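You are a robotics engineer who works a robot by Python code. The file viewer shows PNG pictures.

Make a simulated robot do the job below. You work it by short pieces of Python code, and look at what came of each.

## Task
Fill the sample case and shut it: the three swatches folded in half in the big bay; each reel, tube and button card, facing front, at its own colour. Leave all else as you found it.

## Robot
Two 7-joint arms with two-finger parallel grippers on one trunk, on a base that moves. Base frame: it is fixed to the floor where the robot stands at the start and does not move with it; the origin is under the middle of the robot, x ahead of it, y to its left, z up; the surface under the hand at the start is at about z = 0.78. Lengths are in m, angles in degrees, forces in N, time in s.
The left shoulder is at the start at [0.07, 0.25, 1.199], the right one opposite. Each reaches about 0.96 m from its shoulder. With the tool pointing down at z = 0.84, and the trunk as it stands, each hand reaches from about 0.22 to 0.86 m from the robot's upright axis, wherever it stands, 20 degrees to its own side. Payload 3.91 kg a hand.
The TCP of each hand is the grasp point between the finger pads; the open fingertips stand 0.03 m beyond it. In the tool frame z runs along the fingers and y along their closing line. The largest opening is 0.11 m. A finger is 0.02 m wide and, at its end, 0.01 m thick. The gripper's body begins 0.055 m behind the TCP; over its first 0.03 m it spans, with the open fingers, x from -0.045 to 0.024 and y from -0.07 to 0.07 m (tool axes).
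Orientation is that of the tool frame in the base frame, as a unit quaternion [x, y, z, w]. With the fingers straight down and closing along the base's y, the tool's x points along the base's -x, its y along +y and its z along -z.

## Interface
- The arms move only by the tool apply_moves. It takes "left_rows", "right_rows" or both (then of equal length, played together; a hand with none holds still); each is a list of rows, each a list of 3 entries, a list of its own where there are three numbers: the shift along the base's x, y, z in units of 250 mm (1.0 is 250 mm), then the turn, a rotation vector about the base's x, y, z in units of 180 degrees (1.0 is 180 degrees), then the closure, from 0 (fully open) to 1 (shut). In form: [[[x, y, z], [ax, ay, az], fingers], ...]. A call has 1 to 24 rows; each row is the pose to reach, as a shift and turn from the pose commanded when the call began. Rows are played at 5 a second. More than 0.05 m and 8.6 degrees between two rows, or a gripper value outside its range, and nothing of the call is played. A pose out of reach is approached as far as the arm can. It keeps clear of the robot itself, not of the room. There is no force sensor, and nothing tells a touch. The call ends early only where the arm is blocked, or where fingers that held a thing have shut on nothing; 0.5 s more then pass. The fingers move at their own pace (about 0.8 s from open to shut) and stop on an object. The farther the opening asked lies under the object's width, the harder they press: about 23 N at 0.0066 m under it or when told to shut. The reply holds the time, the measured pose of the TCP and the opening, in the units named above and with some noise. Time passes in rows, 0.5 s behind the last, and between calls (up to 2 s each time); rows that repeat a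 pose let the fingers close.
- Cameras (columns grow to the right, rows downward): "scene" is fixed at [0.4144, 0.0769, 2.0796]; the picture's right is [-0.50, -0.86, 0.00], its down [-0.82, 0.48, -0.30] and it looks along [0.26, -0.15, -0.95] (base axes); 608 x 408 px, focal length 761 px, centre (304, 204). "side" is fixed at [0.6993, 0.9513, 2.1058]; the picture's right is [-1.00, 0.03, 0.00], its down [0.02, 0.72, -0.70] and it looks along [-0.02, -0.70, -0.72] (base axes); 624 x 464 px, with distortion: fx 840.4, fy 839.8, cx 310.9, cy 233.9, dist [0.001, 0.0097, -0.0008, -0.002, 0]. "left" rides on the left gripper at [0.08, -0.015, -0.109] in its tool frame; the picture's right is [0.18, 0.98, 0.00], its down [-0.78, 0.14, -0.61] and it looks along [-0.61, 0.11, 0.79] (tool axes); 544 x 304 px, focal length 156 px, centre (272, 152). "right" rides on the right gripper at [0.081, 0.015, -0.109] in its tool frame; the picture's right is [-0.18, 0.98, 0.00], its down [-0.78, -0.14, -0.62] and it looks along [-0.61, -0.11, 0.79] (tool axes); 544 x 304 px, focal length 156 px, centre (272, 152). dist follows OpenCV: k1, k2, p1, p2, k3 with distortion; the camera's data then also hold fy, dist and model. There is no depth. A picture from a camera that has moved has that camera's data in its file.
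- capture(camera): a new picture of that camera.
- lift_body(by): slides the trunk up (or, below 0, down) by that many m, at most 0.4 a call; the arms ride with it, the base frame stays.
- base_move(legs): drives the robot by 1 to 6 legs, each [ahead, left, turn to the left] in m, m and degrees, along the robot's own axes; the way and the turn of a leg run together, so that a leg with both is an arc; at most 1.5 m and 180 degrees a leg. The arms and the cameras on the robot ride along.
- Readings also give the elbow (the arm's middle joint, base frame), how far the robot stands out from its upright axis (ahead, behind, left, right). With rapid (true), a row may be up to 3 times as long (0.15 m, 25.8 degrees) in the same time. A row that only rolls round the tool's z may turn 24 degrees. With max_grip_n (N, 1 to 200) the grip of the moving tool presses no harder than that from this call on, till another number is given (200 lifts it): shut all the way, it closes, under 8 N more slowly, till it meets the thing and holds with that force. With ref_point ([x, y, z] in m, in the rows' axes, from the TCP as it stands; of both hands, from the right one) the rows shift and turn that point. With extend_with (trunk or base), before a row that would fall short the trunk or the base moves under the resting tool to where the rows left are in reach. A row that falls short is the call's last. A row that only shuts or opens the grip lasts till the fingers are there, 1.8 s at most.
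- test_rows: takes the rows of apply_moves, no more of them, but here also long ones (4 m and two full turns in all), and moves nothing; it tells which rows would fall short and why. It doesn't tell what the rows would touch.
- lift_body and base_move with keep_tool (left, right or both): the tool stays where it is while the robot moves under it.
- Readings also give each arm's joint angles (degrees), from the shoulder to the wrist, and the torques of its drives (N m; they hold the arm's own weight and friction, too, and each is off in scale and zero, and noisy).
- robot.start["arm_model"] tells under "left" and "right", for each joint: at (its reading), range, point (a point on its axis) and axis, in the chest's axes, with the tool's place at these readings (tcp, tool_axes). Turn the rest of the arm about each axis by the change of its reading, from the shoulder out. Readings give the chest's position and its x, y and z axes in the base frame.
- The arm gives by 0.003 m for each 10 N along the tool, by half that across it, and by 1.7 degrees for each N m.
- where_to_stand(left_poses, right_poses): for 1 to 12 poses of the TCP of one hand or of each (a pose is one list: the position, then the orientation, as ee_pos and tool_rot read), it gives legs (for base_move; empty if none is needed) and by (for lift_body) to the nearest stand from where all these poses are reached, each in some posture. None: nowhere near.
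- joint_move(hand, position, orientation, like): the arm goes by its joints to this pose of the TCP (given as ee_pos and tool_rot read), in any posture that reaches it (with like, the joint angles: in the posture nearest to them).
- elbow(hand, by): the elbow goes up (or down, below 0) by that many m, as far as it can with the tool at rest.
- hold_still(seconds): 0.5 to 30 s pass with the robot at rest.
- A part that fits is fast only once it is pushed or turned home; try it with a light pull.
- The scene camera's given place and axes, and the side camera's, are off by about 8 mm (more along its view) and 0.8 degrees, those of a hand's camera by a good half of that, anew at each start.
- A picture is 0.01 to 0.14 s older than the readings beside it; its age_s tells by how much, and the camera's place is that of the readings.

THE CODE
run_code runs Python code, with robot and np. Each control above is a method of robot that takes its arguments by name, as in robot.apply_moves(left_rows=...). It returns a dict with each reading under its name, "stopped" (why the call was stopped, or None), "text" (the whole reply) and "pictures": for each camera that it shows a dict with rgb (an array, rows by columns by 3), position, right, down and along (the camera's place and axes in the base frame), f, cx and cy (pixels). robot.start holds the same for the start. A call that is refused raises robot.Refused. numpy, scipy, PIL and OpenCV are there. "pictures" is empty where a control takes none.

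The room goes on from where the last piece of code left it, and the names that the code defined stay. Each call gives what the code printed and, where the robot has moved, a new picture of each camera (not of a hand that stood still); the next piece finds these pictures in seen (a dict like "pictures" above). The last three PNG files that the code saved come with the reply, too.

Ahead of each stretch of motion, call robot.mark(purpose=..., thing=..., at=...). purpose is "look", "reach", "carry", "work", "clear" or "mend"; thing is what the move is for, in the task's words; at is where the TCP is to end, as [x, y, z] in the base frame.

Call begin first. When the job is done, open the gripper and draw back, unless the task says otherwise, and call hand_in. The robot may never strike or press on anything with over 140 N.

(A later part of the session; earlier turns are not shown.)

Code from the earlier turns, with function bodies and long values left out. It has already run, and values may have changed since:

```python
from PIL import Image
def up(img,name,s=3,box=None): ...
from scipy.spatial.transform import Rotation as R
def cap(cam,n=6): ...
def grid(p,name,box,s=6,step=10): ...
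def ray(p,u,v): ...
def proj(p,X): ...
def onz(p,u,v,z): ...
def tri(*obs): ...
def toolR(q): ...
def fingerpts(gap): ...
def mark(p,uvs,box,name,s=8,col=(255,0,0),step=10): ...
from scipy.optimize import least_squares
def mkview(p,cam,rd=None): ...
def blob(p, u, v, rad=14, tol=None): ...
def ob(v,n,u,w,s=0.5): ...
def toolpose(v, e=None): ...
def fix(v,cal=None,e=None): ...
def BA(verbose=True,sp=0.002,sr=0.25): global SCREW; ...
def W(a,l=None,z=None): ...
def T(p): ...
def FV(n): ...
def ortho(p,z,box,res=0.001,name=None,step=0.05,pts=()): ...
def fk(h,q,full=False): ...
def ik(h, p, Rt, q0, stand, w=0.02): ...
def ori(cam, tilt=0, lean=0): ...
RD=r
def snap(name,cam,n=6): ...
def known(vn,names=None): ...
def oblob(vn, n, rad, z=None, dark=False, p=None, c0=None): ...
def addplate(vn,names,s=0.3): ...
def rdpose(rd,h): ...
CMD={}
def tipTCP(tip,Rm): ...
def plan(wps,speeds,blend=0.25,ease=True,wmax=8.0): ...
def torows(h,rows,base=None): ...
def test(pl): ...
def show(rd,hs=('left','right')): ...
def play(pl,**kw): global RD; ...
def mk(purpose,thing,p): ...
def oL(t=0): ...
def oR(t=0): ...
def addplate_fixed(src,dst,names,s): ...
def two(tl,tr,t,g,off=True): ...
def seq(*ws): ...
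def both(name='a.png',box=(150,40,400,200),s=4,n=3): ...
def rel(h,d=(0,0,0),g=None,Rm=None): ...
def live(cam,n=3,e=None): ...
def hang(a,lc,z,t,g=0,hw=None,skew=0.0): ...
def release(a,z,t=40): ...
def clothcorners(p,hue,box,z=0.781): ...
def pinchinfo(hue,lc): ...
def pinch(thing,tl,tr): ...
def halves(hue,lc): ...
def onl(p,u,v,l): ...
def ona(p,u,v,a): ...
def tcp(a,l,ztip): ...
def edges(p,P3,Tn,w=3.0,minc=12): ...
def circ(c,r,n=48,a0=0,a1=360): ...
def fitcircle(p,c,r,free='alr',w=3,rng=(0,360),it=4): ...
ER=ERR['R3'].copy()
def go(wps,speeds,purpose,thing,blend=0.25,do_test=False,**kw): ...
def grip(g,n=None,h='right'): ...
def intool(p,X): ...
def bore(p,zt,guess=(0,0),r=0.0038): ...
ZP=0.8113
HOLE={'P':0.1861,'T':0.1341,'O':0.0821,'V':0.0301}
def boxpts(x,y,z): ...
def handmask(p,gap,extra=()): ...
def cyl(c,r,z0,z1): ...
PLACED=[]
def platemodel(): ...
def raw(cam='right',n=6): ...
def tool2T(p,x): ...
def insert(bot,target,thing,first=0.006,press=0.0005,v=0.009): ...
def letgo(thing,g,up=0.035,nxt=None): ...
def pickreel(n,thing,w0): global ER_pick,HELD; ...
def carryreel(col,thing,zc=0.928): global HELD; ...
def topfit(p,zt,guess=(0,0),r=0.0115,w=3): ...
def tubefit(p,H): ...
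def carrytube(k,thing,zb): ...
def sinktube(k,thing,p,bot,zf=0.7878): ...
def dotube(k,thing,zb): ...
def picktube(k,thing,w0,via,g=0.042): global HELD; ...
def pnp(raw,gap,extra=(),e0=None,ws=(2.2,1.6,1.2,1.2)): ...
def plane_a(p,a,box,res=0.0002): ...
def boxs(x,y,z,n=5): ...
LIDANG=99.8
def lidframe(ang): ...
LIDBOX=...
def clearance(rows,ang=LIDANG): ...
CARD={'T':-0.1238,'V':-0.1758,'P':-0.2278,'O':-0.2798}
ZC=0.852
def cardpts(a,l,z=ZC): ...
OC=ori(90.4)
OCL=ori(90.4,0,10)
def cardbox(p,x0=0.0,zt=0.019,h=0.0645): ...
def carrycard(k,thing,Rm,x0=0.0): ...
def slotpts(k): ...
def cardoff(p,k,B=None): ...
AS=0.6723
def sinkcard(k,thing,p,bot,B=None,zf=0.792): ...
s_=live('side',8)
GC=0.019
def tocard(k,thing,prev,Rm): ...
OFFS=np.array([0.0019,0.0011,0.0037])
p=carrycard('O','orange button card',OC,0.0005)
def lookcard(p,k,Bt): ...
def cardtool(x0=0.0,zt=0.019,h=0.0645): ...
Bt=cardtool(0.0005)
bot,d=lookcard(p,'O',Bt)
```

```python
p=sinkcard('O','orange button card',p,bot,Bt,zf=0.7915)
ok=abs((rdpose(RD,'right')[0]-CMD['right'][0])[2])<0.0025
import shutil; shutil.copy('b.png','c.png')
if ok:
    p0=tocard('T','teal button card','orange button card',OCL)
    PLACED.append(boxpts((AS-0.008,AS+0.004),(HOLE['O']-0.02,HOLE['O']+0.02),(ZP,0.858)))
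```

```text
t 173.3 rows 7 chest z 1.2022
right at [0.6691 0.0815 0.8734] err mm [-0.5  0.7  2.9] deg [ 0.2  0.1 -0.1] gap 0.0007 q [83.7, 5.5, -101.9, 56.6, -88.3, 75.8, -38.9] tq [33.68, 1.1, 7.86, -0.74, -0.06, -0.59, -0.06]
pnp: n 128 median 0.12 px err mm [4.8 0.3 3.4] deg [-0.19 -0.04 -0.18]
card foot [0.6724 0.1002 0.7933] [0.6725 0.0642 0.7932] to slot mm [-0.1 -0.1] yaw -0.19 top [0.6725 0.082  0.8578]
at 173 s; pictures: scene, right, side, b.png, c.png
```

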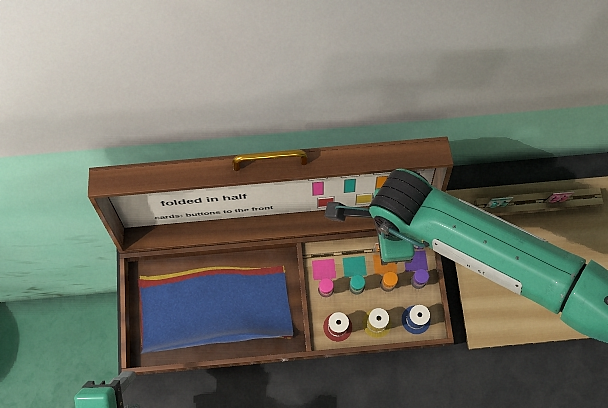

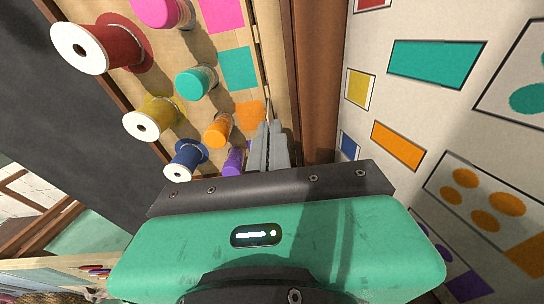

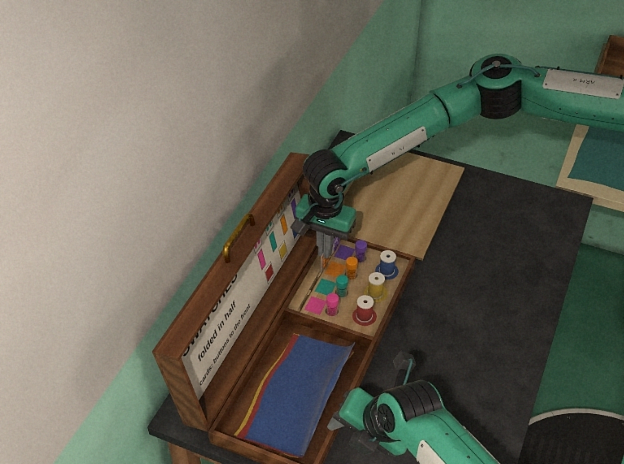

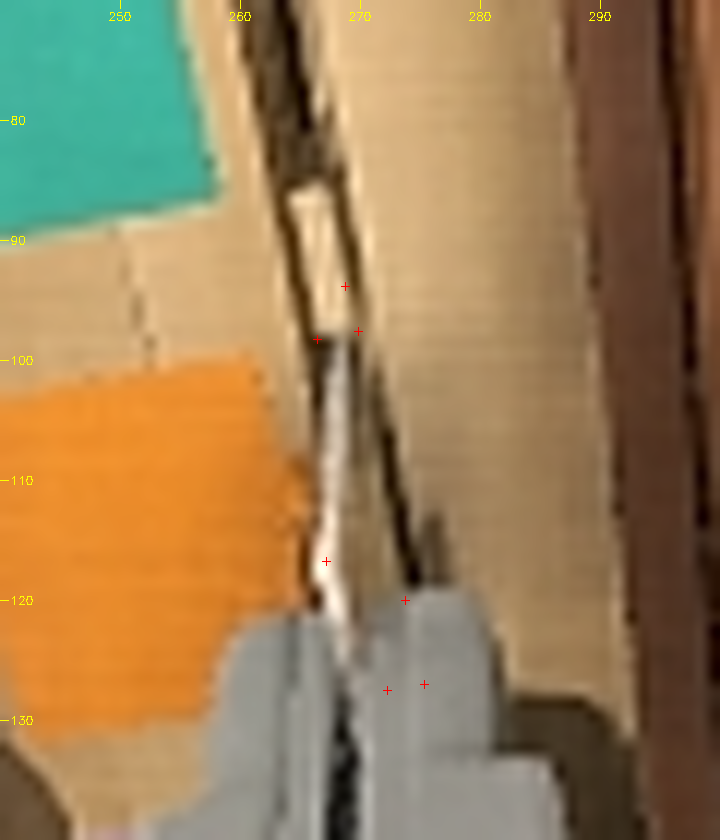

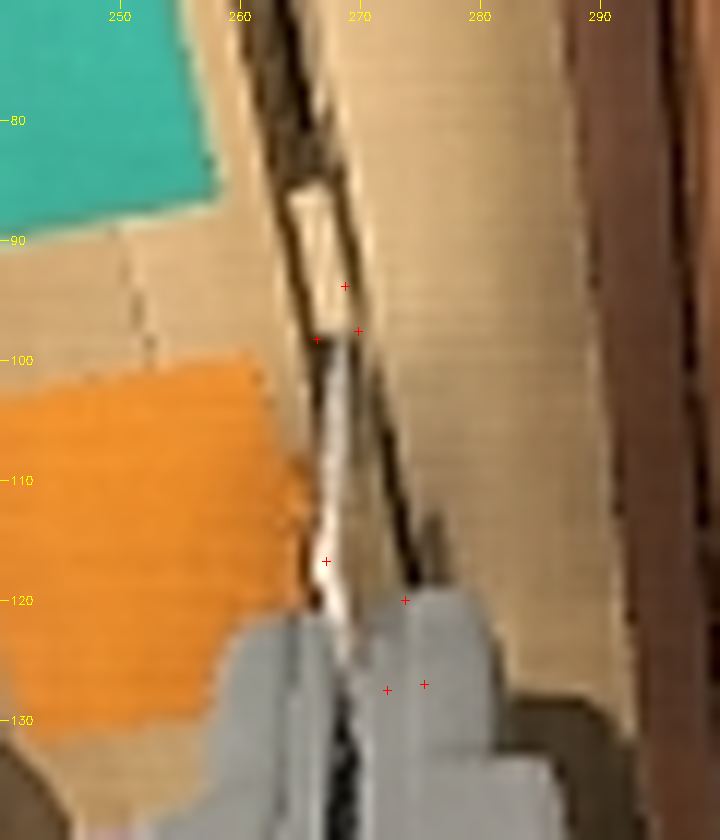

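```python
p0=tocard('T','teal button card','orange button card',OCL)
PLACED.append(boxpts((AS-0.008,AS+0.004),(HOLE['O']-0.02,HOLE['O']+0.02),(ZP,0.858)))
```

```text
t 173.9 rows 1 chest z 1.2021
right at [0.6694 0.0814 0.8718] err mm [-0.3  0.6  1.3] deg [ 0.1  0.2 -0.1] gap 0.0155 q [83.6, 5.4, -102.0, 56.5, -88.3, 75.8, -38.9] tq [36.19, 2.26, 9.43, 0.35, 0.13, -0.4, -0.04]
{'housing': (0.0141, 1), 'backbox': (0.0435, 1), 'camera': (0.0185, 8), 'wrist': (0.0284, 0), 'joint6': (0.0232, 0)}
14 rows; every row is in reach
t 177.0 rows 14 chest z 1.2021
right at [ 0.7327 -0.1285  0.8687] err mm [-0.5  0.6  0.8] deg [-0.1  0.1  0.1] gap 0.0188 q [80.6, 23.3, -95.3, 50.2, -81.7, 73.1, -65.5] tq [39.41, 3.23, 9.59, 0.66, 0.15, -0.44, 0.02]
tcp [ 0.7328 -0.1289  0.8708] tip [ 0.7324 -0.1237  0.8412]
at 177 s; pictures: scene, right, side, a.png, b.png
```

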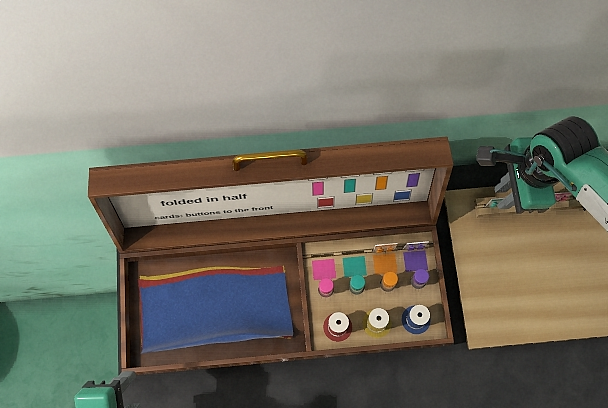

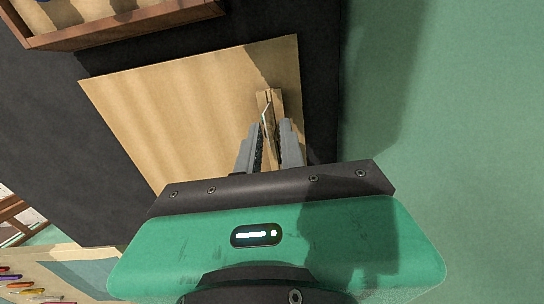

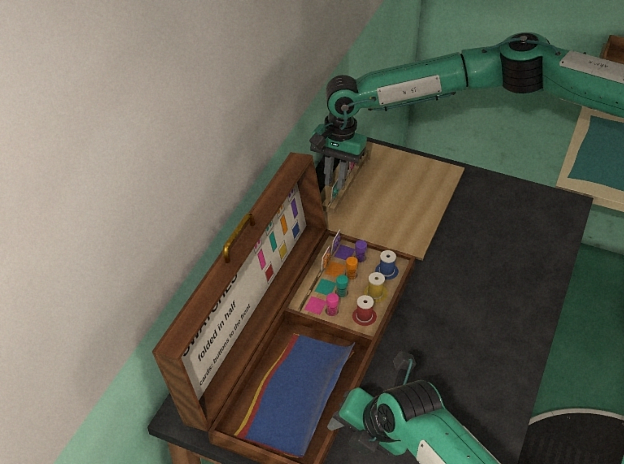

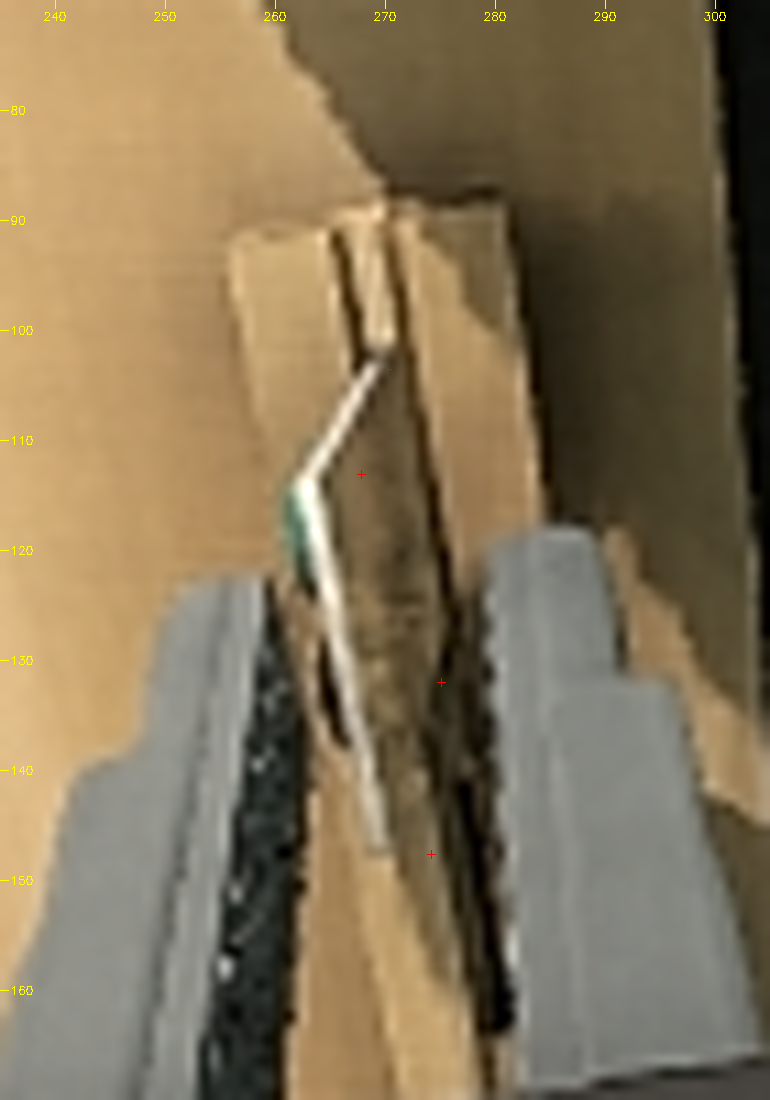

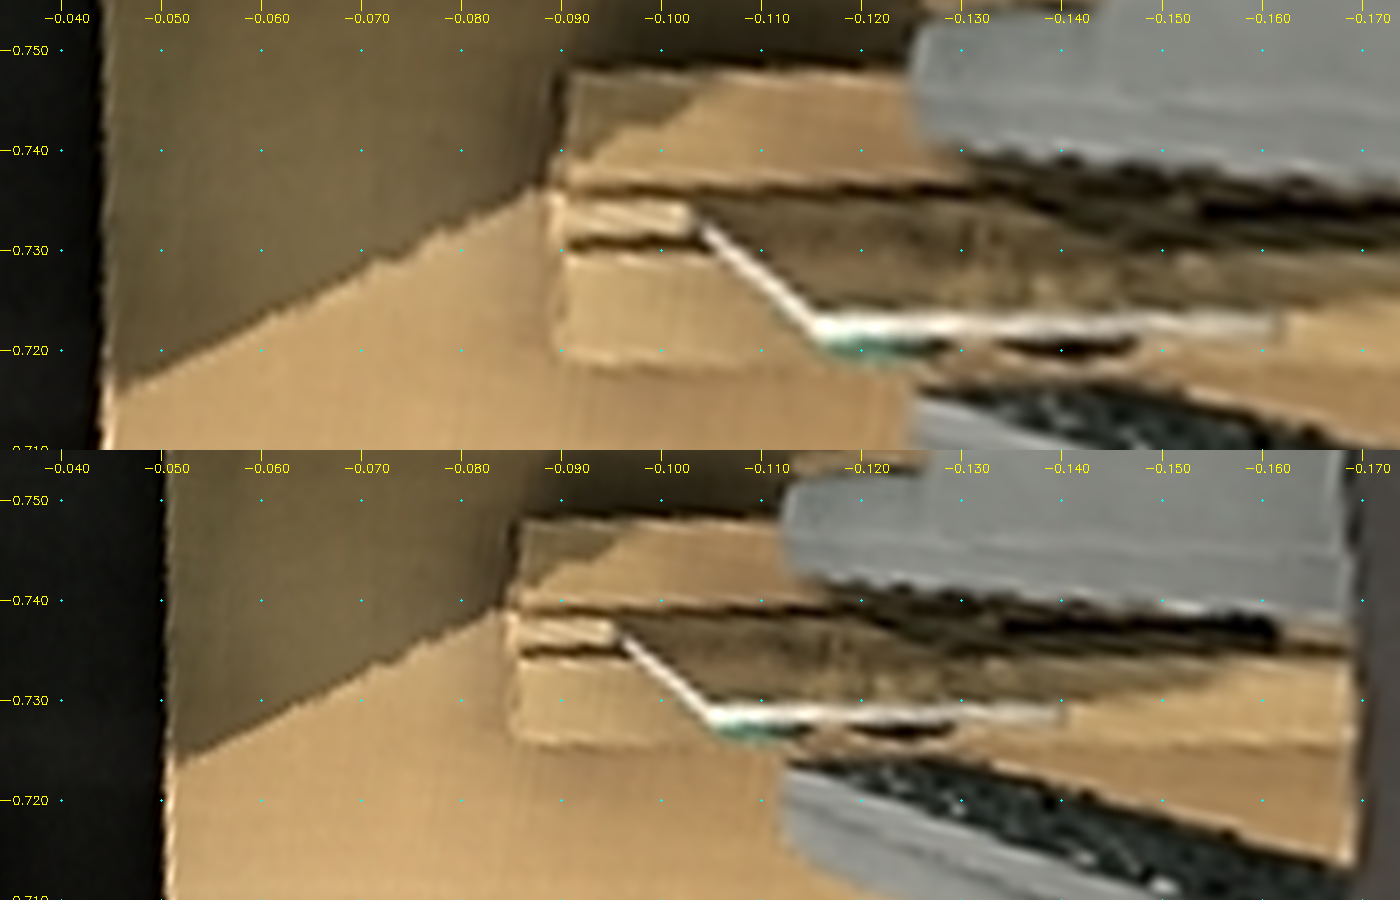

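```python
def carrycard(k,thing,Rm,x0,Bt):
    c=CMD['right'][0]; dl=(Rm@[0,0,-0.03]-OC@[0,0,-0.03])
    tgt=np.array([AS-0.0003,HOLE[k],0.903])-OFFS+dl-[0,x0,0]; zc=0.917
    wps=[(c+[0,0,0.03],Rm,0),(np.array([0.70,c[1]+0.002,zc]),Rm,0),(np.array([0.655,max(c[1]+0.03,-0.135),zc]),Rm,0),(np.array([0.650,0.005,zc]),Rm,0),(np.array([0.650,tgt[1]-0.012,zc]),Rm,0),(tgt+[-0.004,0,0.008],Rm,0),(tgt,Rm,0)]
    pl=plan({'right':wps},[0.014,0.028,0.035,0.04,0.036,0.016,0.01]); cl=clearance(pl['right']); print(cl)
    print([np.round(r[0],3).tolist() for r in pl['right'][-7:]])
    assert min(v[0] for v in cl.values())>0.006
    test(pl); mk('carry',thing,tgt); play(pl)
    return pnp(raw(n=8),0.002,[np.vstack([Bt+[0.003,-0.006,0],Bt+[0.003,0.002,0]])],e0=ES,ws=(2.5,2,1.5,1.2))
ES=p['e'].copy()
tip=np.array([0,0,0.03]); Bt=(cardtool(0.001)-tip)@OC.T@OCL+tip; print(Bt)
grip(0.0,8)
p=carrycard('T','teal button card',OCL,0.001,Bt)
bot,d=lookcard(p,'T',Bt)
```

```text
[[ 0.0206 -0.0003  0.0225]
 [-0.0148 -0.0003  0.0162]
 [ 0.0094 -0.0004  0.086 ]
 [-0.026  -0.0004  0.0797]]
t 178.2 rows 1 chest z 1.2021
right at [ 0.7325 -0.1285  0.8689] err mm [-0.7  0.6  1. ] deg [-0.2  0.4  0.1] gap 0.0059 q [80.6, 23.0, -95.3, 49.8, -81.6, 73.5, -65.6] tq [40.6, 4.07, 9.47, -0.45, 0.01, -0.66, -0.01]
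{'housing': (0.0095, 14), 'backbox': (0.0423, 14), 'camera': (0.0266, 3), 'wrist': (0.0277, 14), 'joint6': (0.0385, 14)}
[[0.65, 0.018, 0.917], [0.65, 0.055, 0.917], [0.651, 0.09, 0.917], [0.656, 0.114, 0.913], [0.664, 0.124, 0.907], [0.669, 0.127, 0.901], [0.67, 0.127, 0.899]]
15 rows; every row is in reach
t 181.6 rows 15 chest z 1.1975
right at [0.6695 0.1275 0.8992] err mm [-0.6  0.7  0.4] deg [0.1 0.1 0.1] gap 0.0059 q [84.4, 4.7, -98.2, 56.8, -83.6, 71.6, -39.8] tq [38.46, 2.44, 10.47, 0.39, 0.13, -0.54, -0.06]
pnp: n 103 median 0.11 px err mm [ 4.6 -0.1  3.2] deg [-0.21  0.01 -0.22]
card foot [0.6726 0.1515 0.8196] [0.6728 0.1155 0.8196] to slot mm [-0.4  0.6] yaw -0.34 top [0.6727 0.1335 0.8841]
at 182 s; pictures: scene, right, side, a.png, c.png
```

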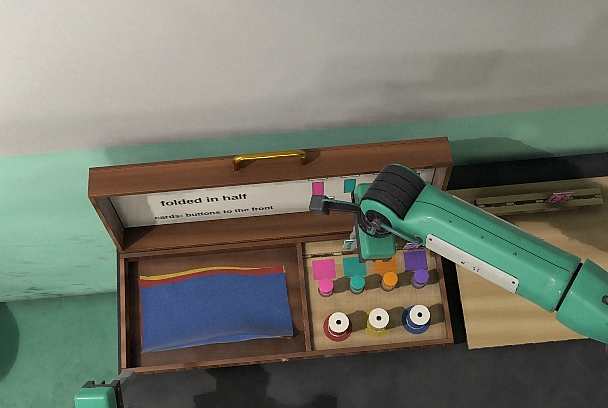

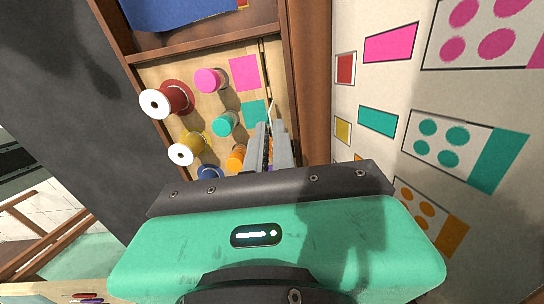

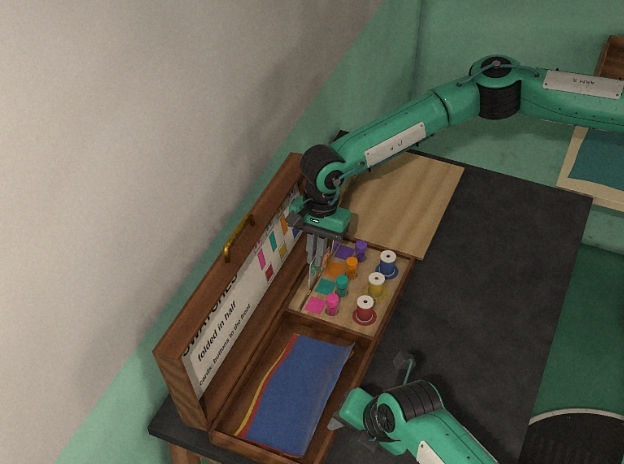

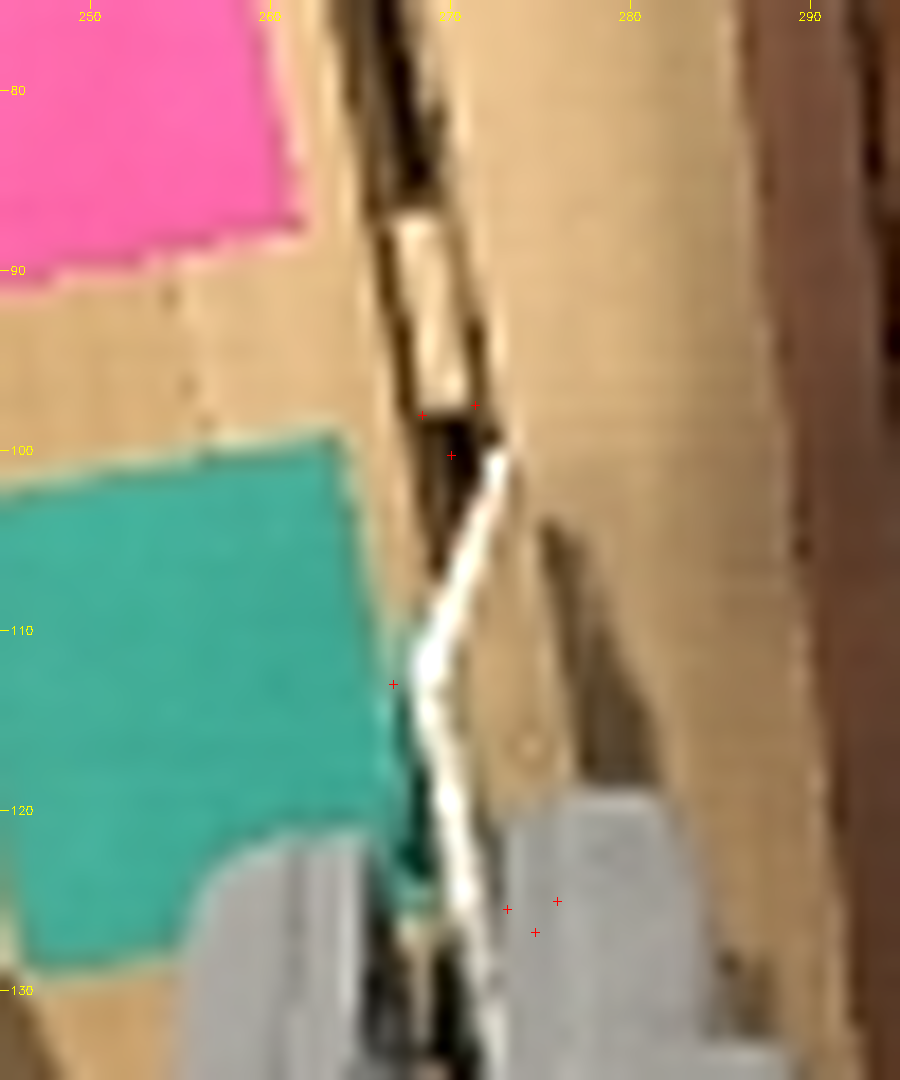

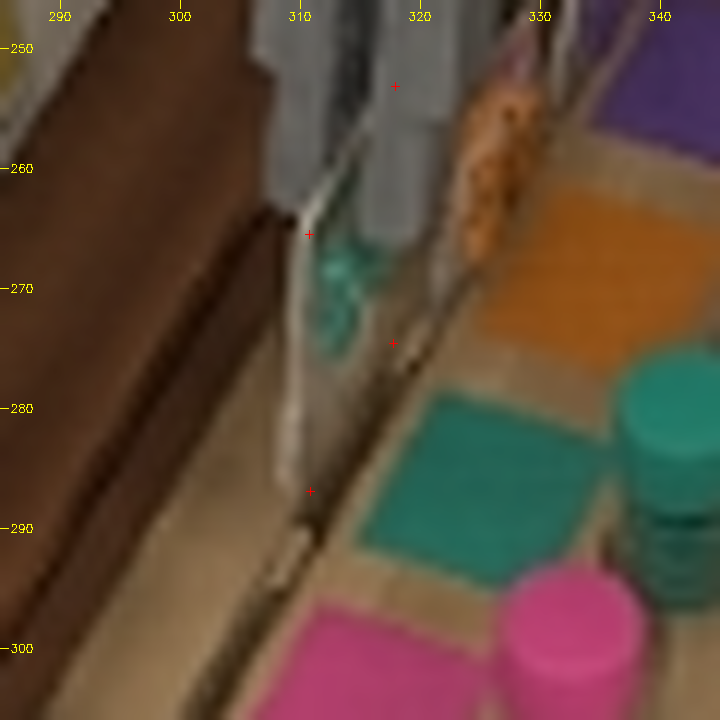

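```python
print(OFFS,ES,GC,CARD,HOLE,LIDBOX,LIDANG)
p=pnp(raw(n=8),0.006,[np.vstack([Bt+[0.003,-0.006,0],Bt+[0.003,0.006,0]])],e0=p['e'])
Bw=p['tp']+Bt@p['tR'].T
print(proj(p,Bw))
mark(p,list(proj(p,Bw))+list(proj(p,slotpts('T'))),(240,70,300,140),'b.png',14)
mark(p,[],(240,70,300,140),'c.png',14)
```

```text
[0.0019 0.0011 0.0037] [ 0.0045 -0.0017  0.0034 -0.0032  0.0007 -0.0031] 0.019 {'T': -0.1238, 'V': -0.1758, 'P': -0.2278, 'O': -0.2798} {'P': 0.1861, 'T': 0.1341, 'O': 0.0821, 'V': 0.0301} [((0, 0.2), (-0.011, -0.003), (0, 0.048)), ((0, 0.2), (0.519, 0.527), (0, 0.048)), ((0.192, 0.2), (-0.011, 0.527), (0, 0.048)), ((0, 0.008), (-0.011, 0.527), (0, 0.048)), ((0, 0.2), (-0.011, 0.527), (0.041, 0.048))] 99.8
pnp: n 102 median 0.10 px err mm [ 4.6 -0.   3. ] deg [-0.23  0.04 -0.22]
[[266.8287 112.9995]
 [273.4849 147.5531]
 [270.0683 100.2864]
 [274.7303 126.7551]]
at 182 s; pictures: b.png, c.png
```

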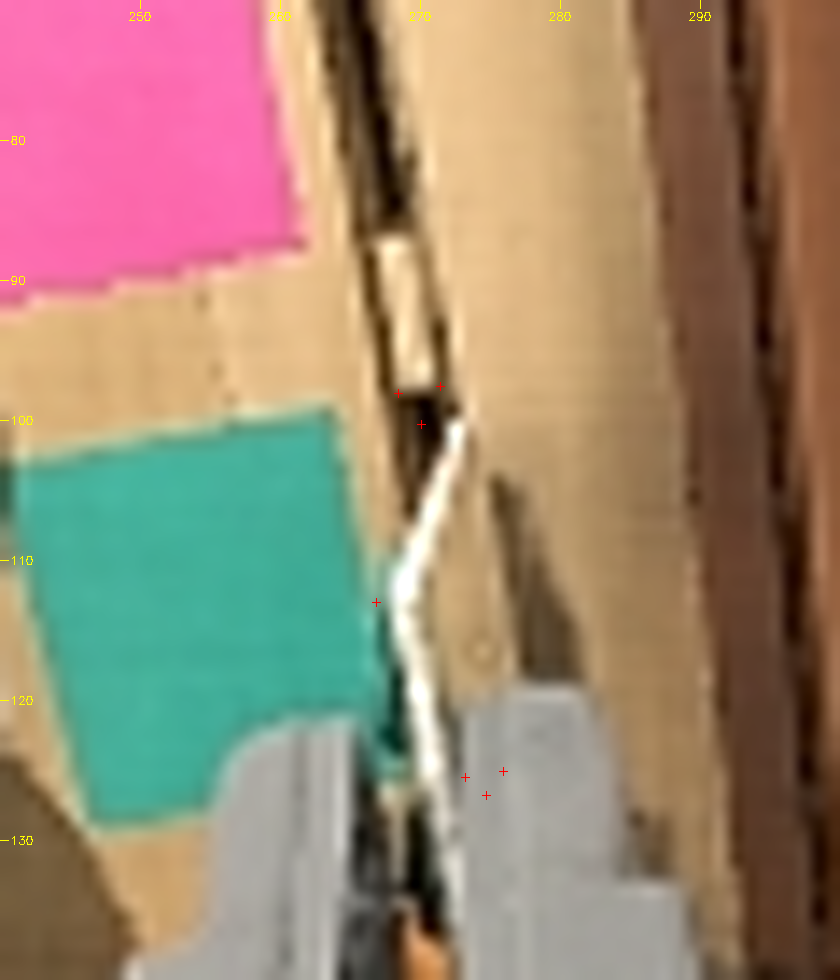

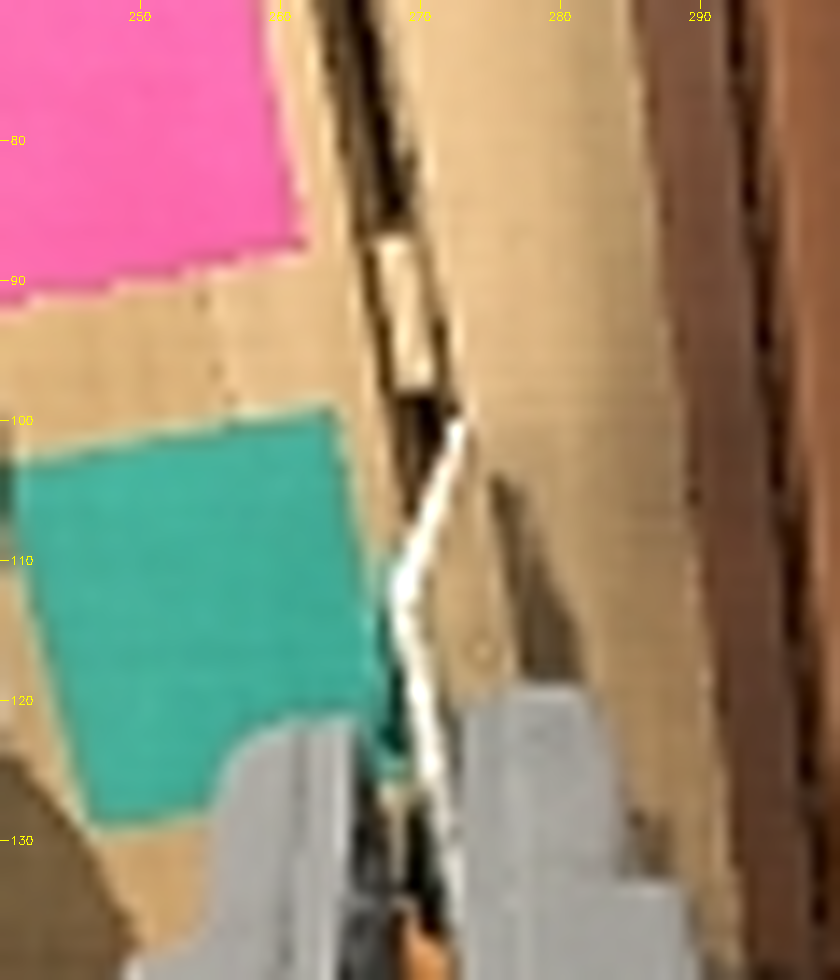

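```python
obs={0:(268.7,111.8),2:(272.7,99.8)}
def cardB(x):
    c=Bt[:2].mean(0); Rr=R.from_rotvec(x[3:]).as_matrix()
    return (Bt-c)@Rr.T+c+x[:3]
def res(x):
    B=cardB(x); uv=proj(p,p['tp']+B@p['tR'].T)
    r=[(uv[0]-obs[0])/0.25,(uv[2]-obs[2])/0.25]
    d=uv[1]-uv[0]; d/=np.linalg.norm(d); n=np.array([-d[1],d[0]])
    for q in [(270.6,123.0),(272.5,133)]: r.append([((np.array(q)-uv[0])@n)/0.25])
    r+= [x[:3]/[0.001,0.003,0.0007],x[3:]/np.radians([2,0.7,1.5])]
    return np.concatenate(r)
s=least_squares(res,np.zeros(6),x_scale=0.001); print(np.round(s.x[:3]*1000,2),np.degrees(s.x[3:]),np.round(res(s.x),1))
Bt2=cardB(s.x); bot2,d=cardoff(p,'T',T(p['tp']+Bt2@p['tR'].T))
print(T(p['tp']+Bt2@p['tR'].T))
```

```text
[0.64 1.74 0.17] [-1.4131 -0.5199  0.0944] [-0.1  0.4 -0.1 -0.3  0.3 -0.1  0.6  0.6  0.2 -0.7 -0.7  0.1]
card foot [0.676  0.1516 0.8193] [0.676  0.1156 0.8196] to slot mm [-3.7  0.5] yaw 0.00 top [0.6744 0.1342 0.8839]
[[0.6744 0.1522 0.8837]
 [0.6744 0.1162 0.8841]
 [0.676  0.1516 0.8193]
 [0.676  0.1156 0.8196]]
at 182 s; pictures: none, as the robot has not moved
```

```python
Bt=Bt2; bot=bot2-np.array([0.0002,0,0])
p=sinkcard('T','teal button card',p,bot,Bt,zf=0.7928)
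```

```text
t 183.3 rows 7 chest z 1.1975
right at [0.6659 0.1285 0.8732] err mm [-0.7  0.9  1. ] deg [0.1 0.1 0.1] gap 0.0059 q [82.3, 4.3, -99.0, 56.1, -84.6, 69.8, -39.9] tq [37.78, 0.94, 10.06, 0.07, -0.01, -0.56, 0.0]
pnp: n 92 median 0.11 px err mm [ 4.9 -0.1  3.3] deg [-0.3   0.09 -0.25]
card foot [0.6725 0.1524 0.7931] [0.6725 0.1164 0.7935] to slot mm [-0.2 -0.3] yaw 0.04 top [0.671  0.1352 0.8578]
at 183 s; pictures: scene, right, side, b.png
```

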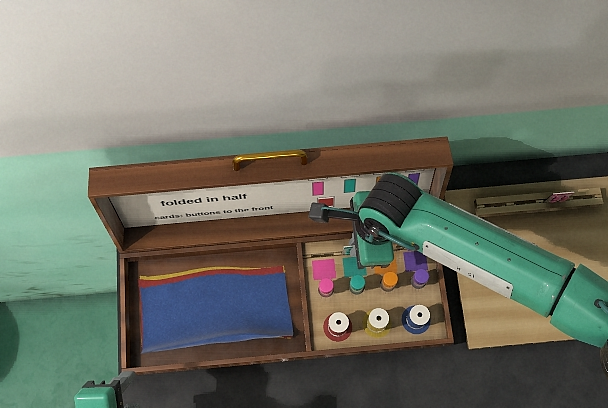

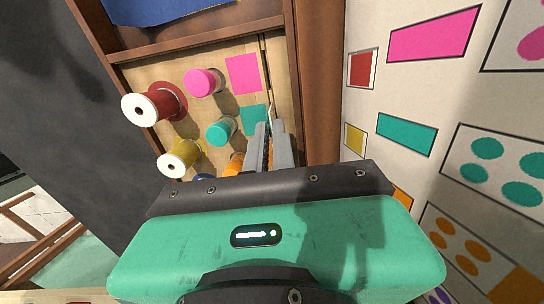

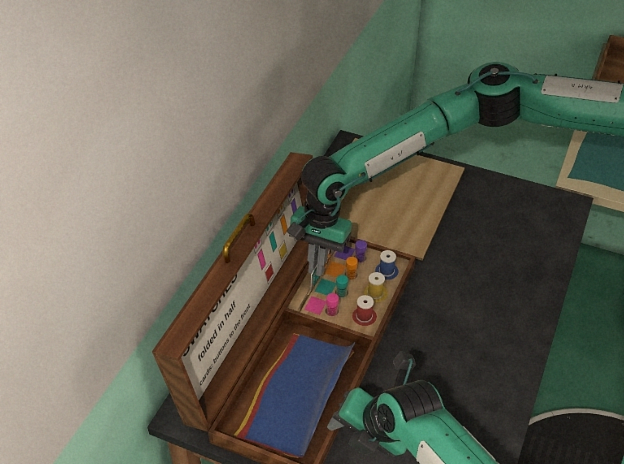

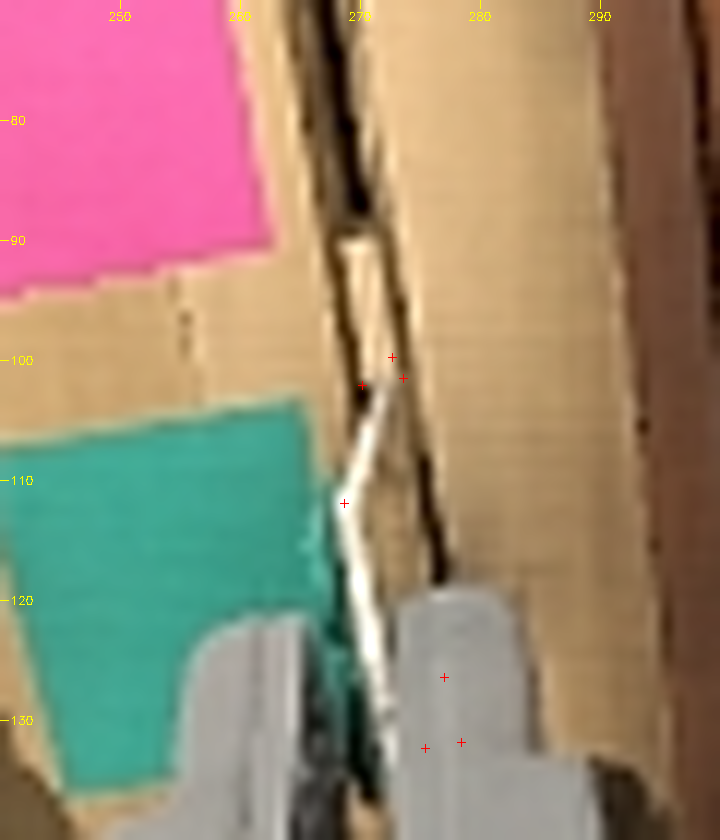

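```python
PLACED.append(boxpts((AS-0.008,AS+0.004),(HOLE['T']-0.02,HOLE['T']+0.02),(ZP,0.858)))
def tocard(k,thing,prev,Rm):
    w0=letgo(prev,GC,up=0.028); c=CMD['right'][0]; R0_=CMD['right'][1]
    dl=(Rm@[0,0,-0.03]-OC@[0,0,-0.03]); tgt=np.array([0.7332,CARD[k]-0.0001,0.8684])+dl; zc=0.905
    wps=[w0,(np.array([0.655,c[1]-0.01,zc]),R0_,GC),(np.array([0.652,-0.03,zc]),R0_ if c[1]<0.09 else Rm,GC),(np.array([0.665,max(tgt[1]+0.06,-0.14) if k!='T' else -0.105,zc]),Rm,GC),(tgt+[-0.004,0,0.033],Rm,GC),(tgt+[0,0,0.016],Rm,GC),(tgt,Rm,GC)]
    pl=plan({'right':wps},[0.016,0.022,0.04,0.04,0.035,0.016,0.01]); cl=clearance(pl['right']); print(cl); assert min(v[0] for v in cl.values())>0.005
    test(pl); mk('reach',thing,tgt); play(pl)
    p0=live('right',8,ER); print('tcp',T(p0['tp']),'tip',tool2T(p0,[0,-0.0003,0.03]))
    mark(p0,proj(p0,W(np.vstack([cardpts(0.7332,CARD[k]+0.0008),cardpts(0.7332,CARD[k]+0.0008,0.8075)]))),(235,70,305,170),'a.png',11)
    Image.fromarray(np.vstack([ortho(p0,0.8075,(0.71,0.755,CARD[k]-0.05,CARD[k]+0.09),0.0001,step=0.01),ortho(p0,ZC,(0.71,0.755,CARD[k]-0.05,CARD[k]+0.09),0.0001,step=0.01)])).save('b.png')
    return p0
p0=tocard('P','pink button card','teal button card',OC)
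```

```text
t 183.8 rows 1 chest z 1.1975
right at [0.666  0.1287 0.8729] err mm [-0.6  1.1  0.7] deg [0.  0.2 0.1] gap 0.0188 q [82.3, 4.2, -99.0, 56.0, -84.5, 69.9, -40.0] tq [38.2, 1.67, 10.76, 0.33, 0.12, -0.45, -0.06]
{'housing': (0.0147, 1), 'backbox': (0.0471, 1), 'camera': (0.0374, 9), 'wrist': (0.0314, 0), 'joint6': (0.0253, 0)}
17 rows; every row is in reach
t 187.5 rows 17 chest z 1.199
right at [ 0.7331 -0.2272  0.8697] err mm [-0.1  0.7  1.3] deg [0.1 0.1 0.1] gap 0.0188 q [83.5, 28.0, -101.3, 49.7, -85.0, 75.2, -69.0] tq [38.47, 3.26, 9.13, -1.32, 0.08, -0.37, -0.05]
tcp [ 0.733  -0.2276  0.8717] tip [ 0.7327 -0.2275  0.8417]
at 188 s; pictures: scene, right, side, a.png, b.png
```

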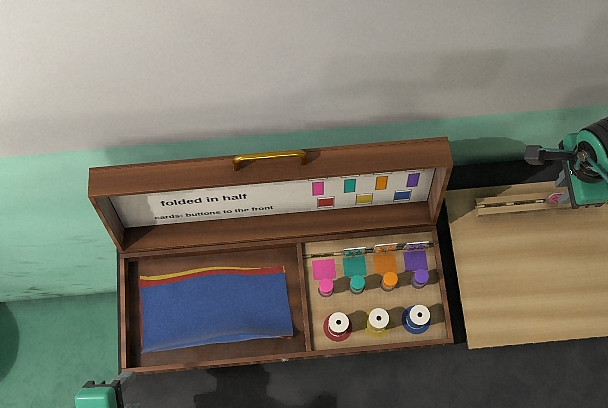

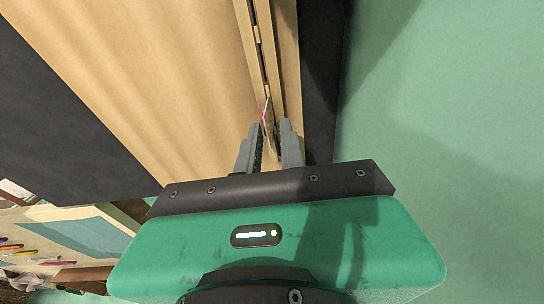

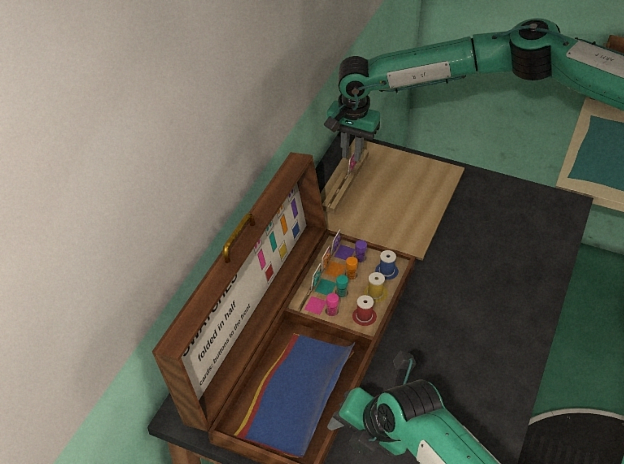

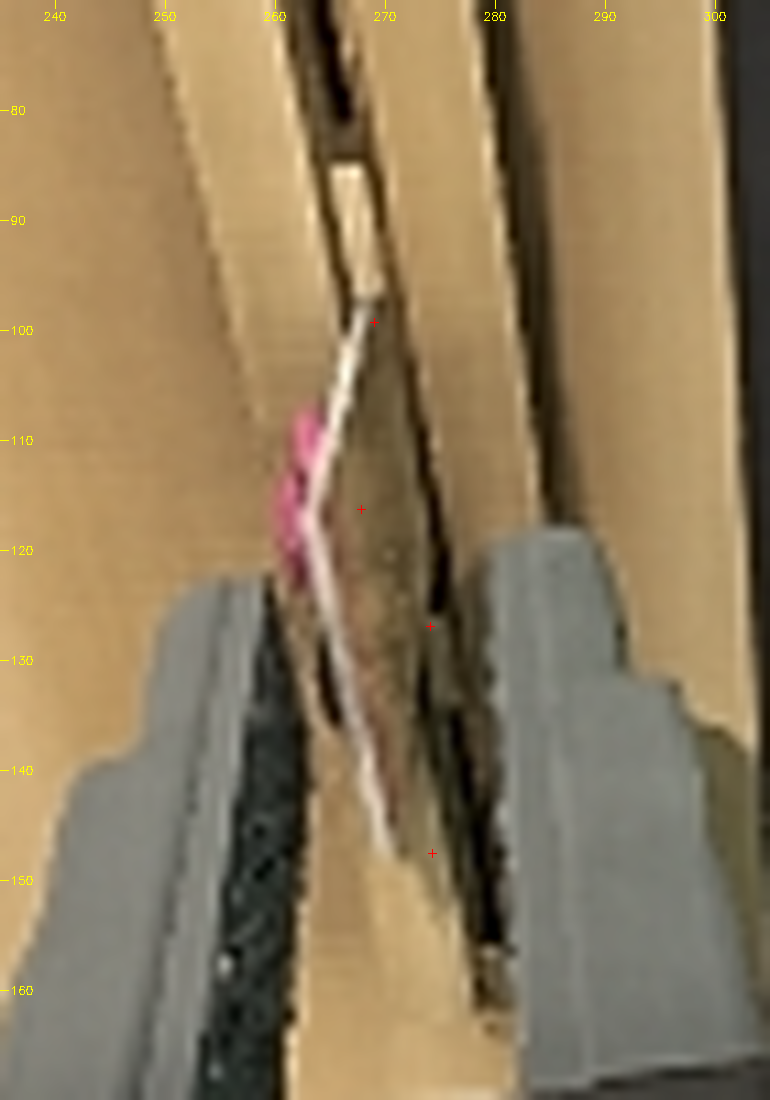

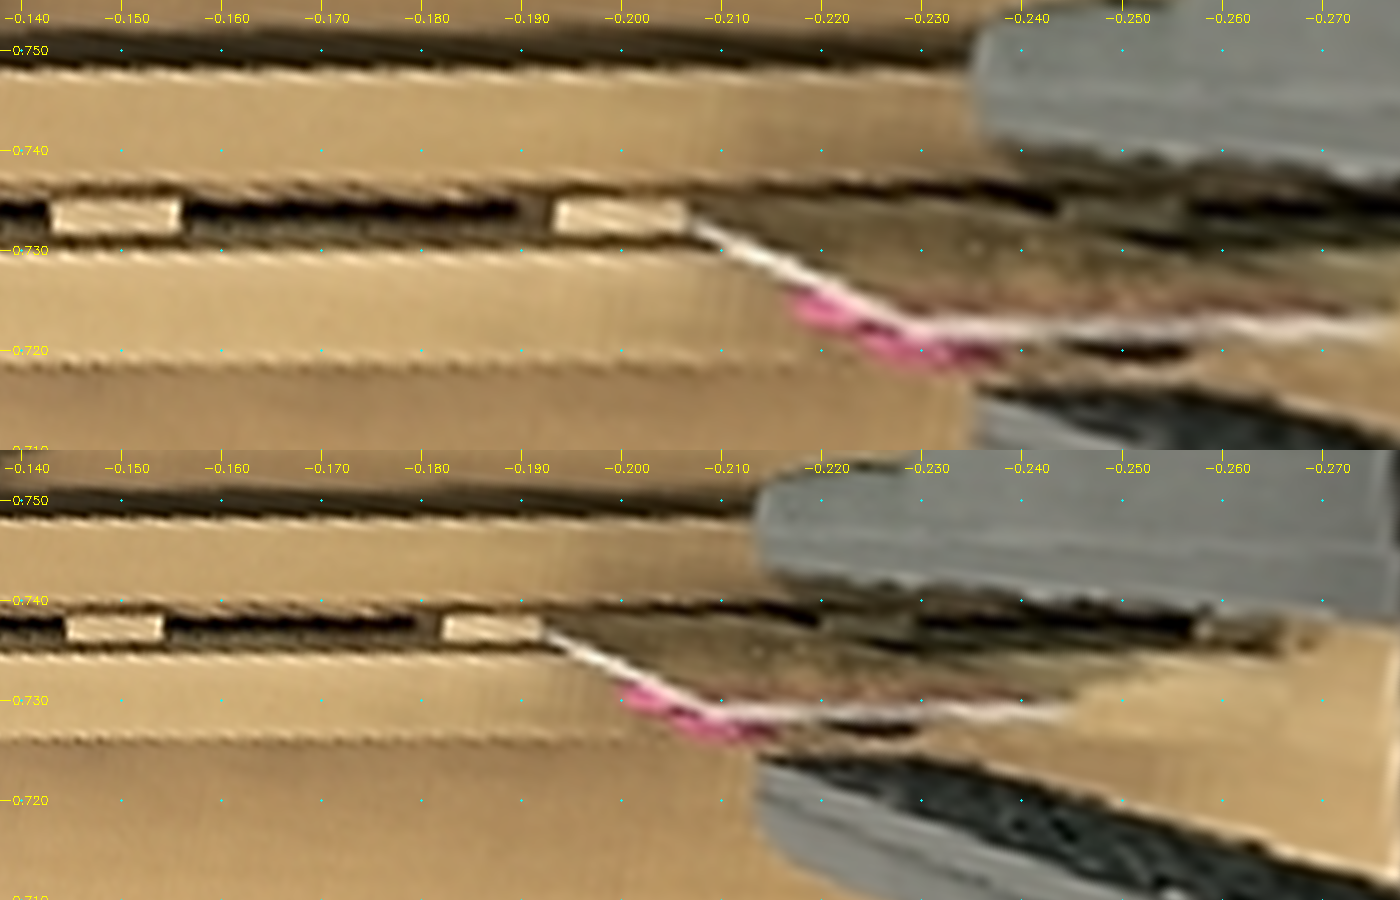

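```python
mk('reach','pink button card',CMD['right'][0]); grip(0.0,8)
p0=live('right',8,ER); Bt=cardtool(0.0008)
mark(p0,proj(p0,p0['tp']+Bt@p0['tR'].T),(245,80,295,150),'a.png',14)
```

```text
t 188.8 rows 1 chest z 1.1991
right at [ 0.7331 -0.227   0.8699] err mm [-0.1  0.9  1.5] deg [-0.2  0.3  0.1] gap 0.0007 q [83.5, 27.8, -101.4, 49.5, -85.0, 75.5, -69.0] tq [38.56, 2.7, 8.2, -0.55, 0.14, -0.21, 0.02]
at 189 s; pictures: scene, right, side, a.png
```

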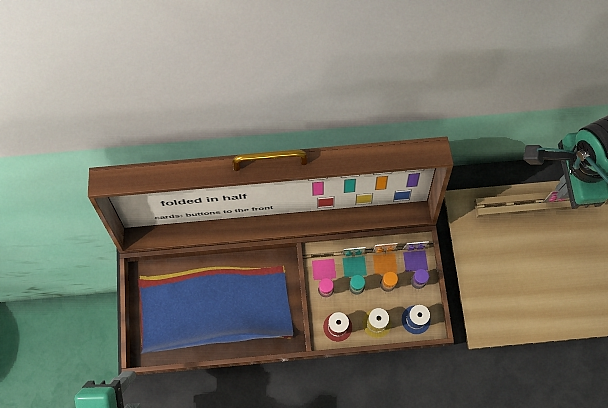

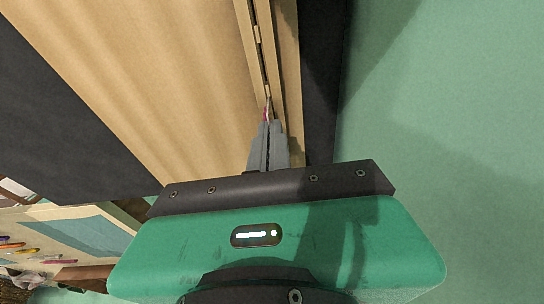

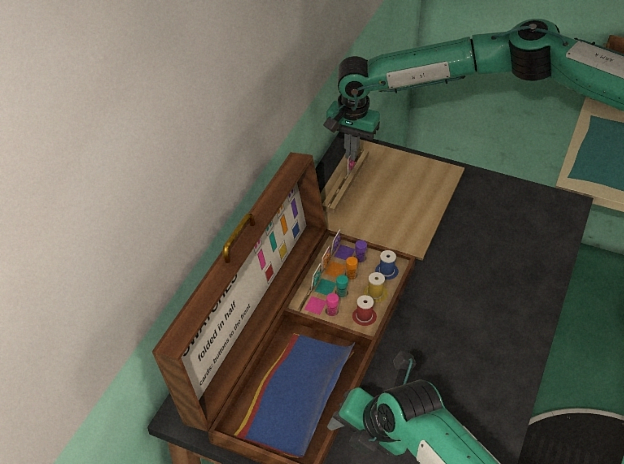

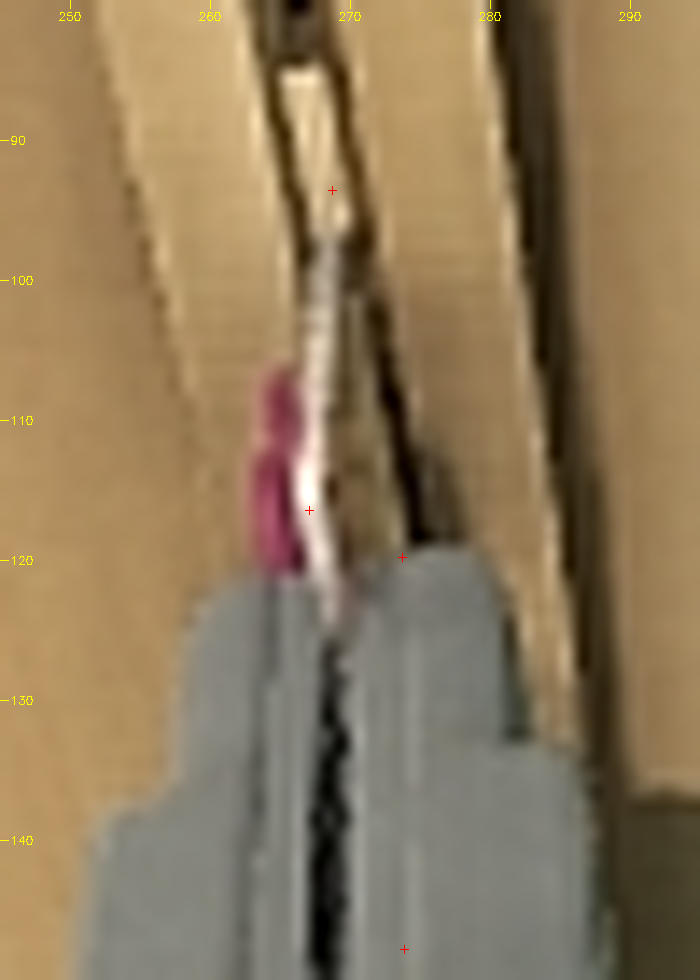

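```python
Bt=cardtool(0.001)
p=carrycard('P','pink button card',OC,0.001,Bt)
bot,d=lookcard(p,'P',Bt)
```

```text
{'housing': (0.0101, 18), 'backbox': (0.0434, 18), 'camera': (0.0353, 18), 'wrist': (0.0276, 18), 'joint6': (0.042, 18)}
[[0.65, 0.078, 0.917], [0.65, 0.114, 0.917], [0.651, 0.148, 0.916], [0.656, 0.172, 0.913], [0.664, 0.181, 0.907], [0.669, 0.184, 0.901], [0.67, 0.184, 0.899]]
19 rows; every row is in reach
t 193.0 rows 19 chest z 1.1978
right at [0.6699 0.1847 0.8998] err mm [-0.2  0.7  0.5] deg [0.2 0.1 0.1] gap 0.0007 q [84.9, -9.3, -101.1, 41.3, -85.5, 79.1, -40.0] tq [38.74, 1.27, 8.13, 0.13, 0.08, -0.38, 0.01]
pnp: n 63 median 0.12 px err mm [5.2 0.3 3.9] deg [-0.15 -0.08 -0.26]
card foot [0.6737 0.2039 0.8204] [0.6738 0.1679 0.8203] to slot mm [-1.4  0.2] yaw -0.29 top [0.6737 0.1858 0.8848]
at 193 s; pictures: scene, right, side, a.png, c.png
```

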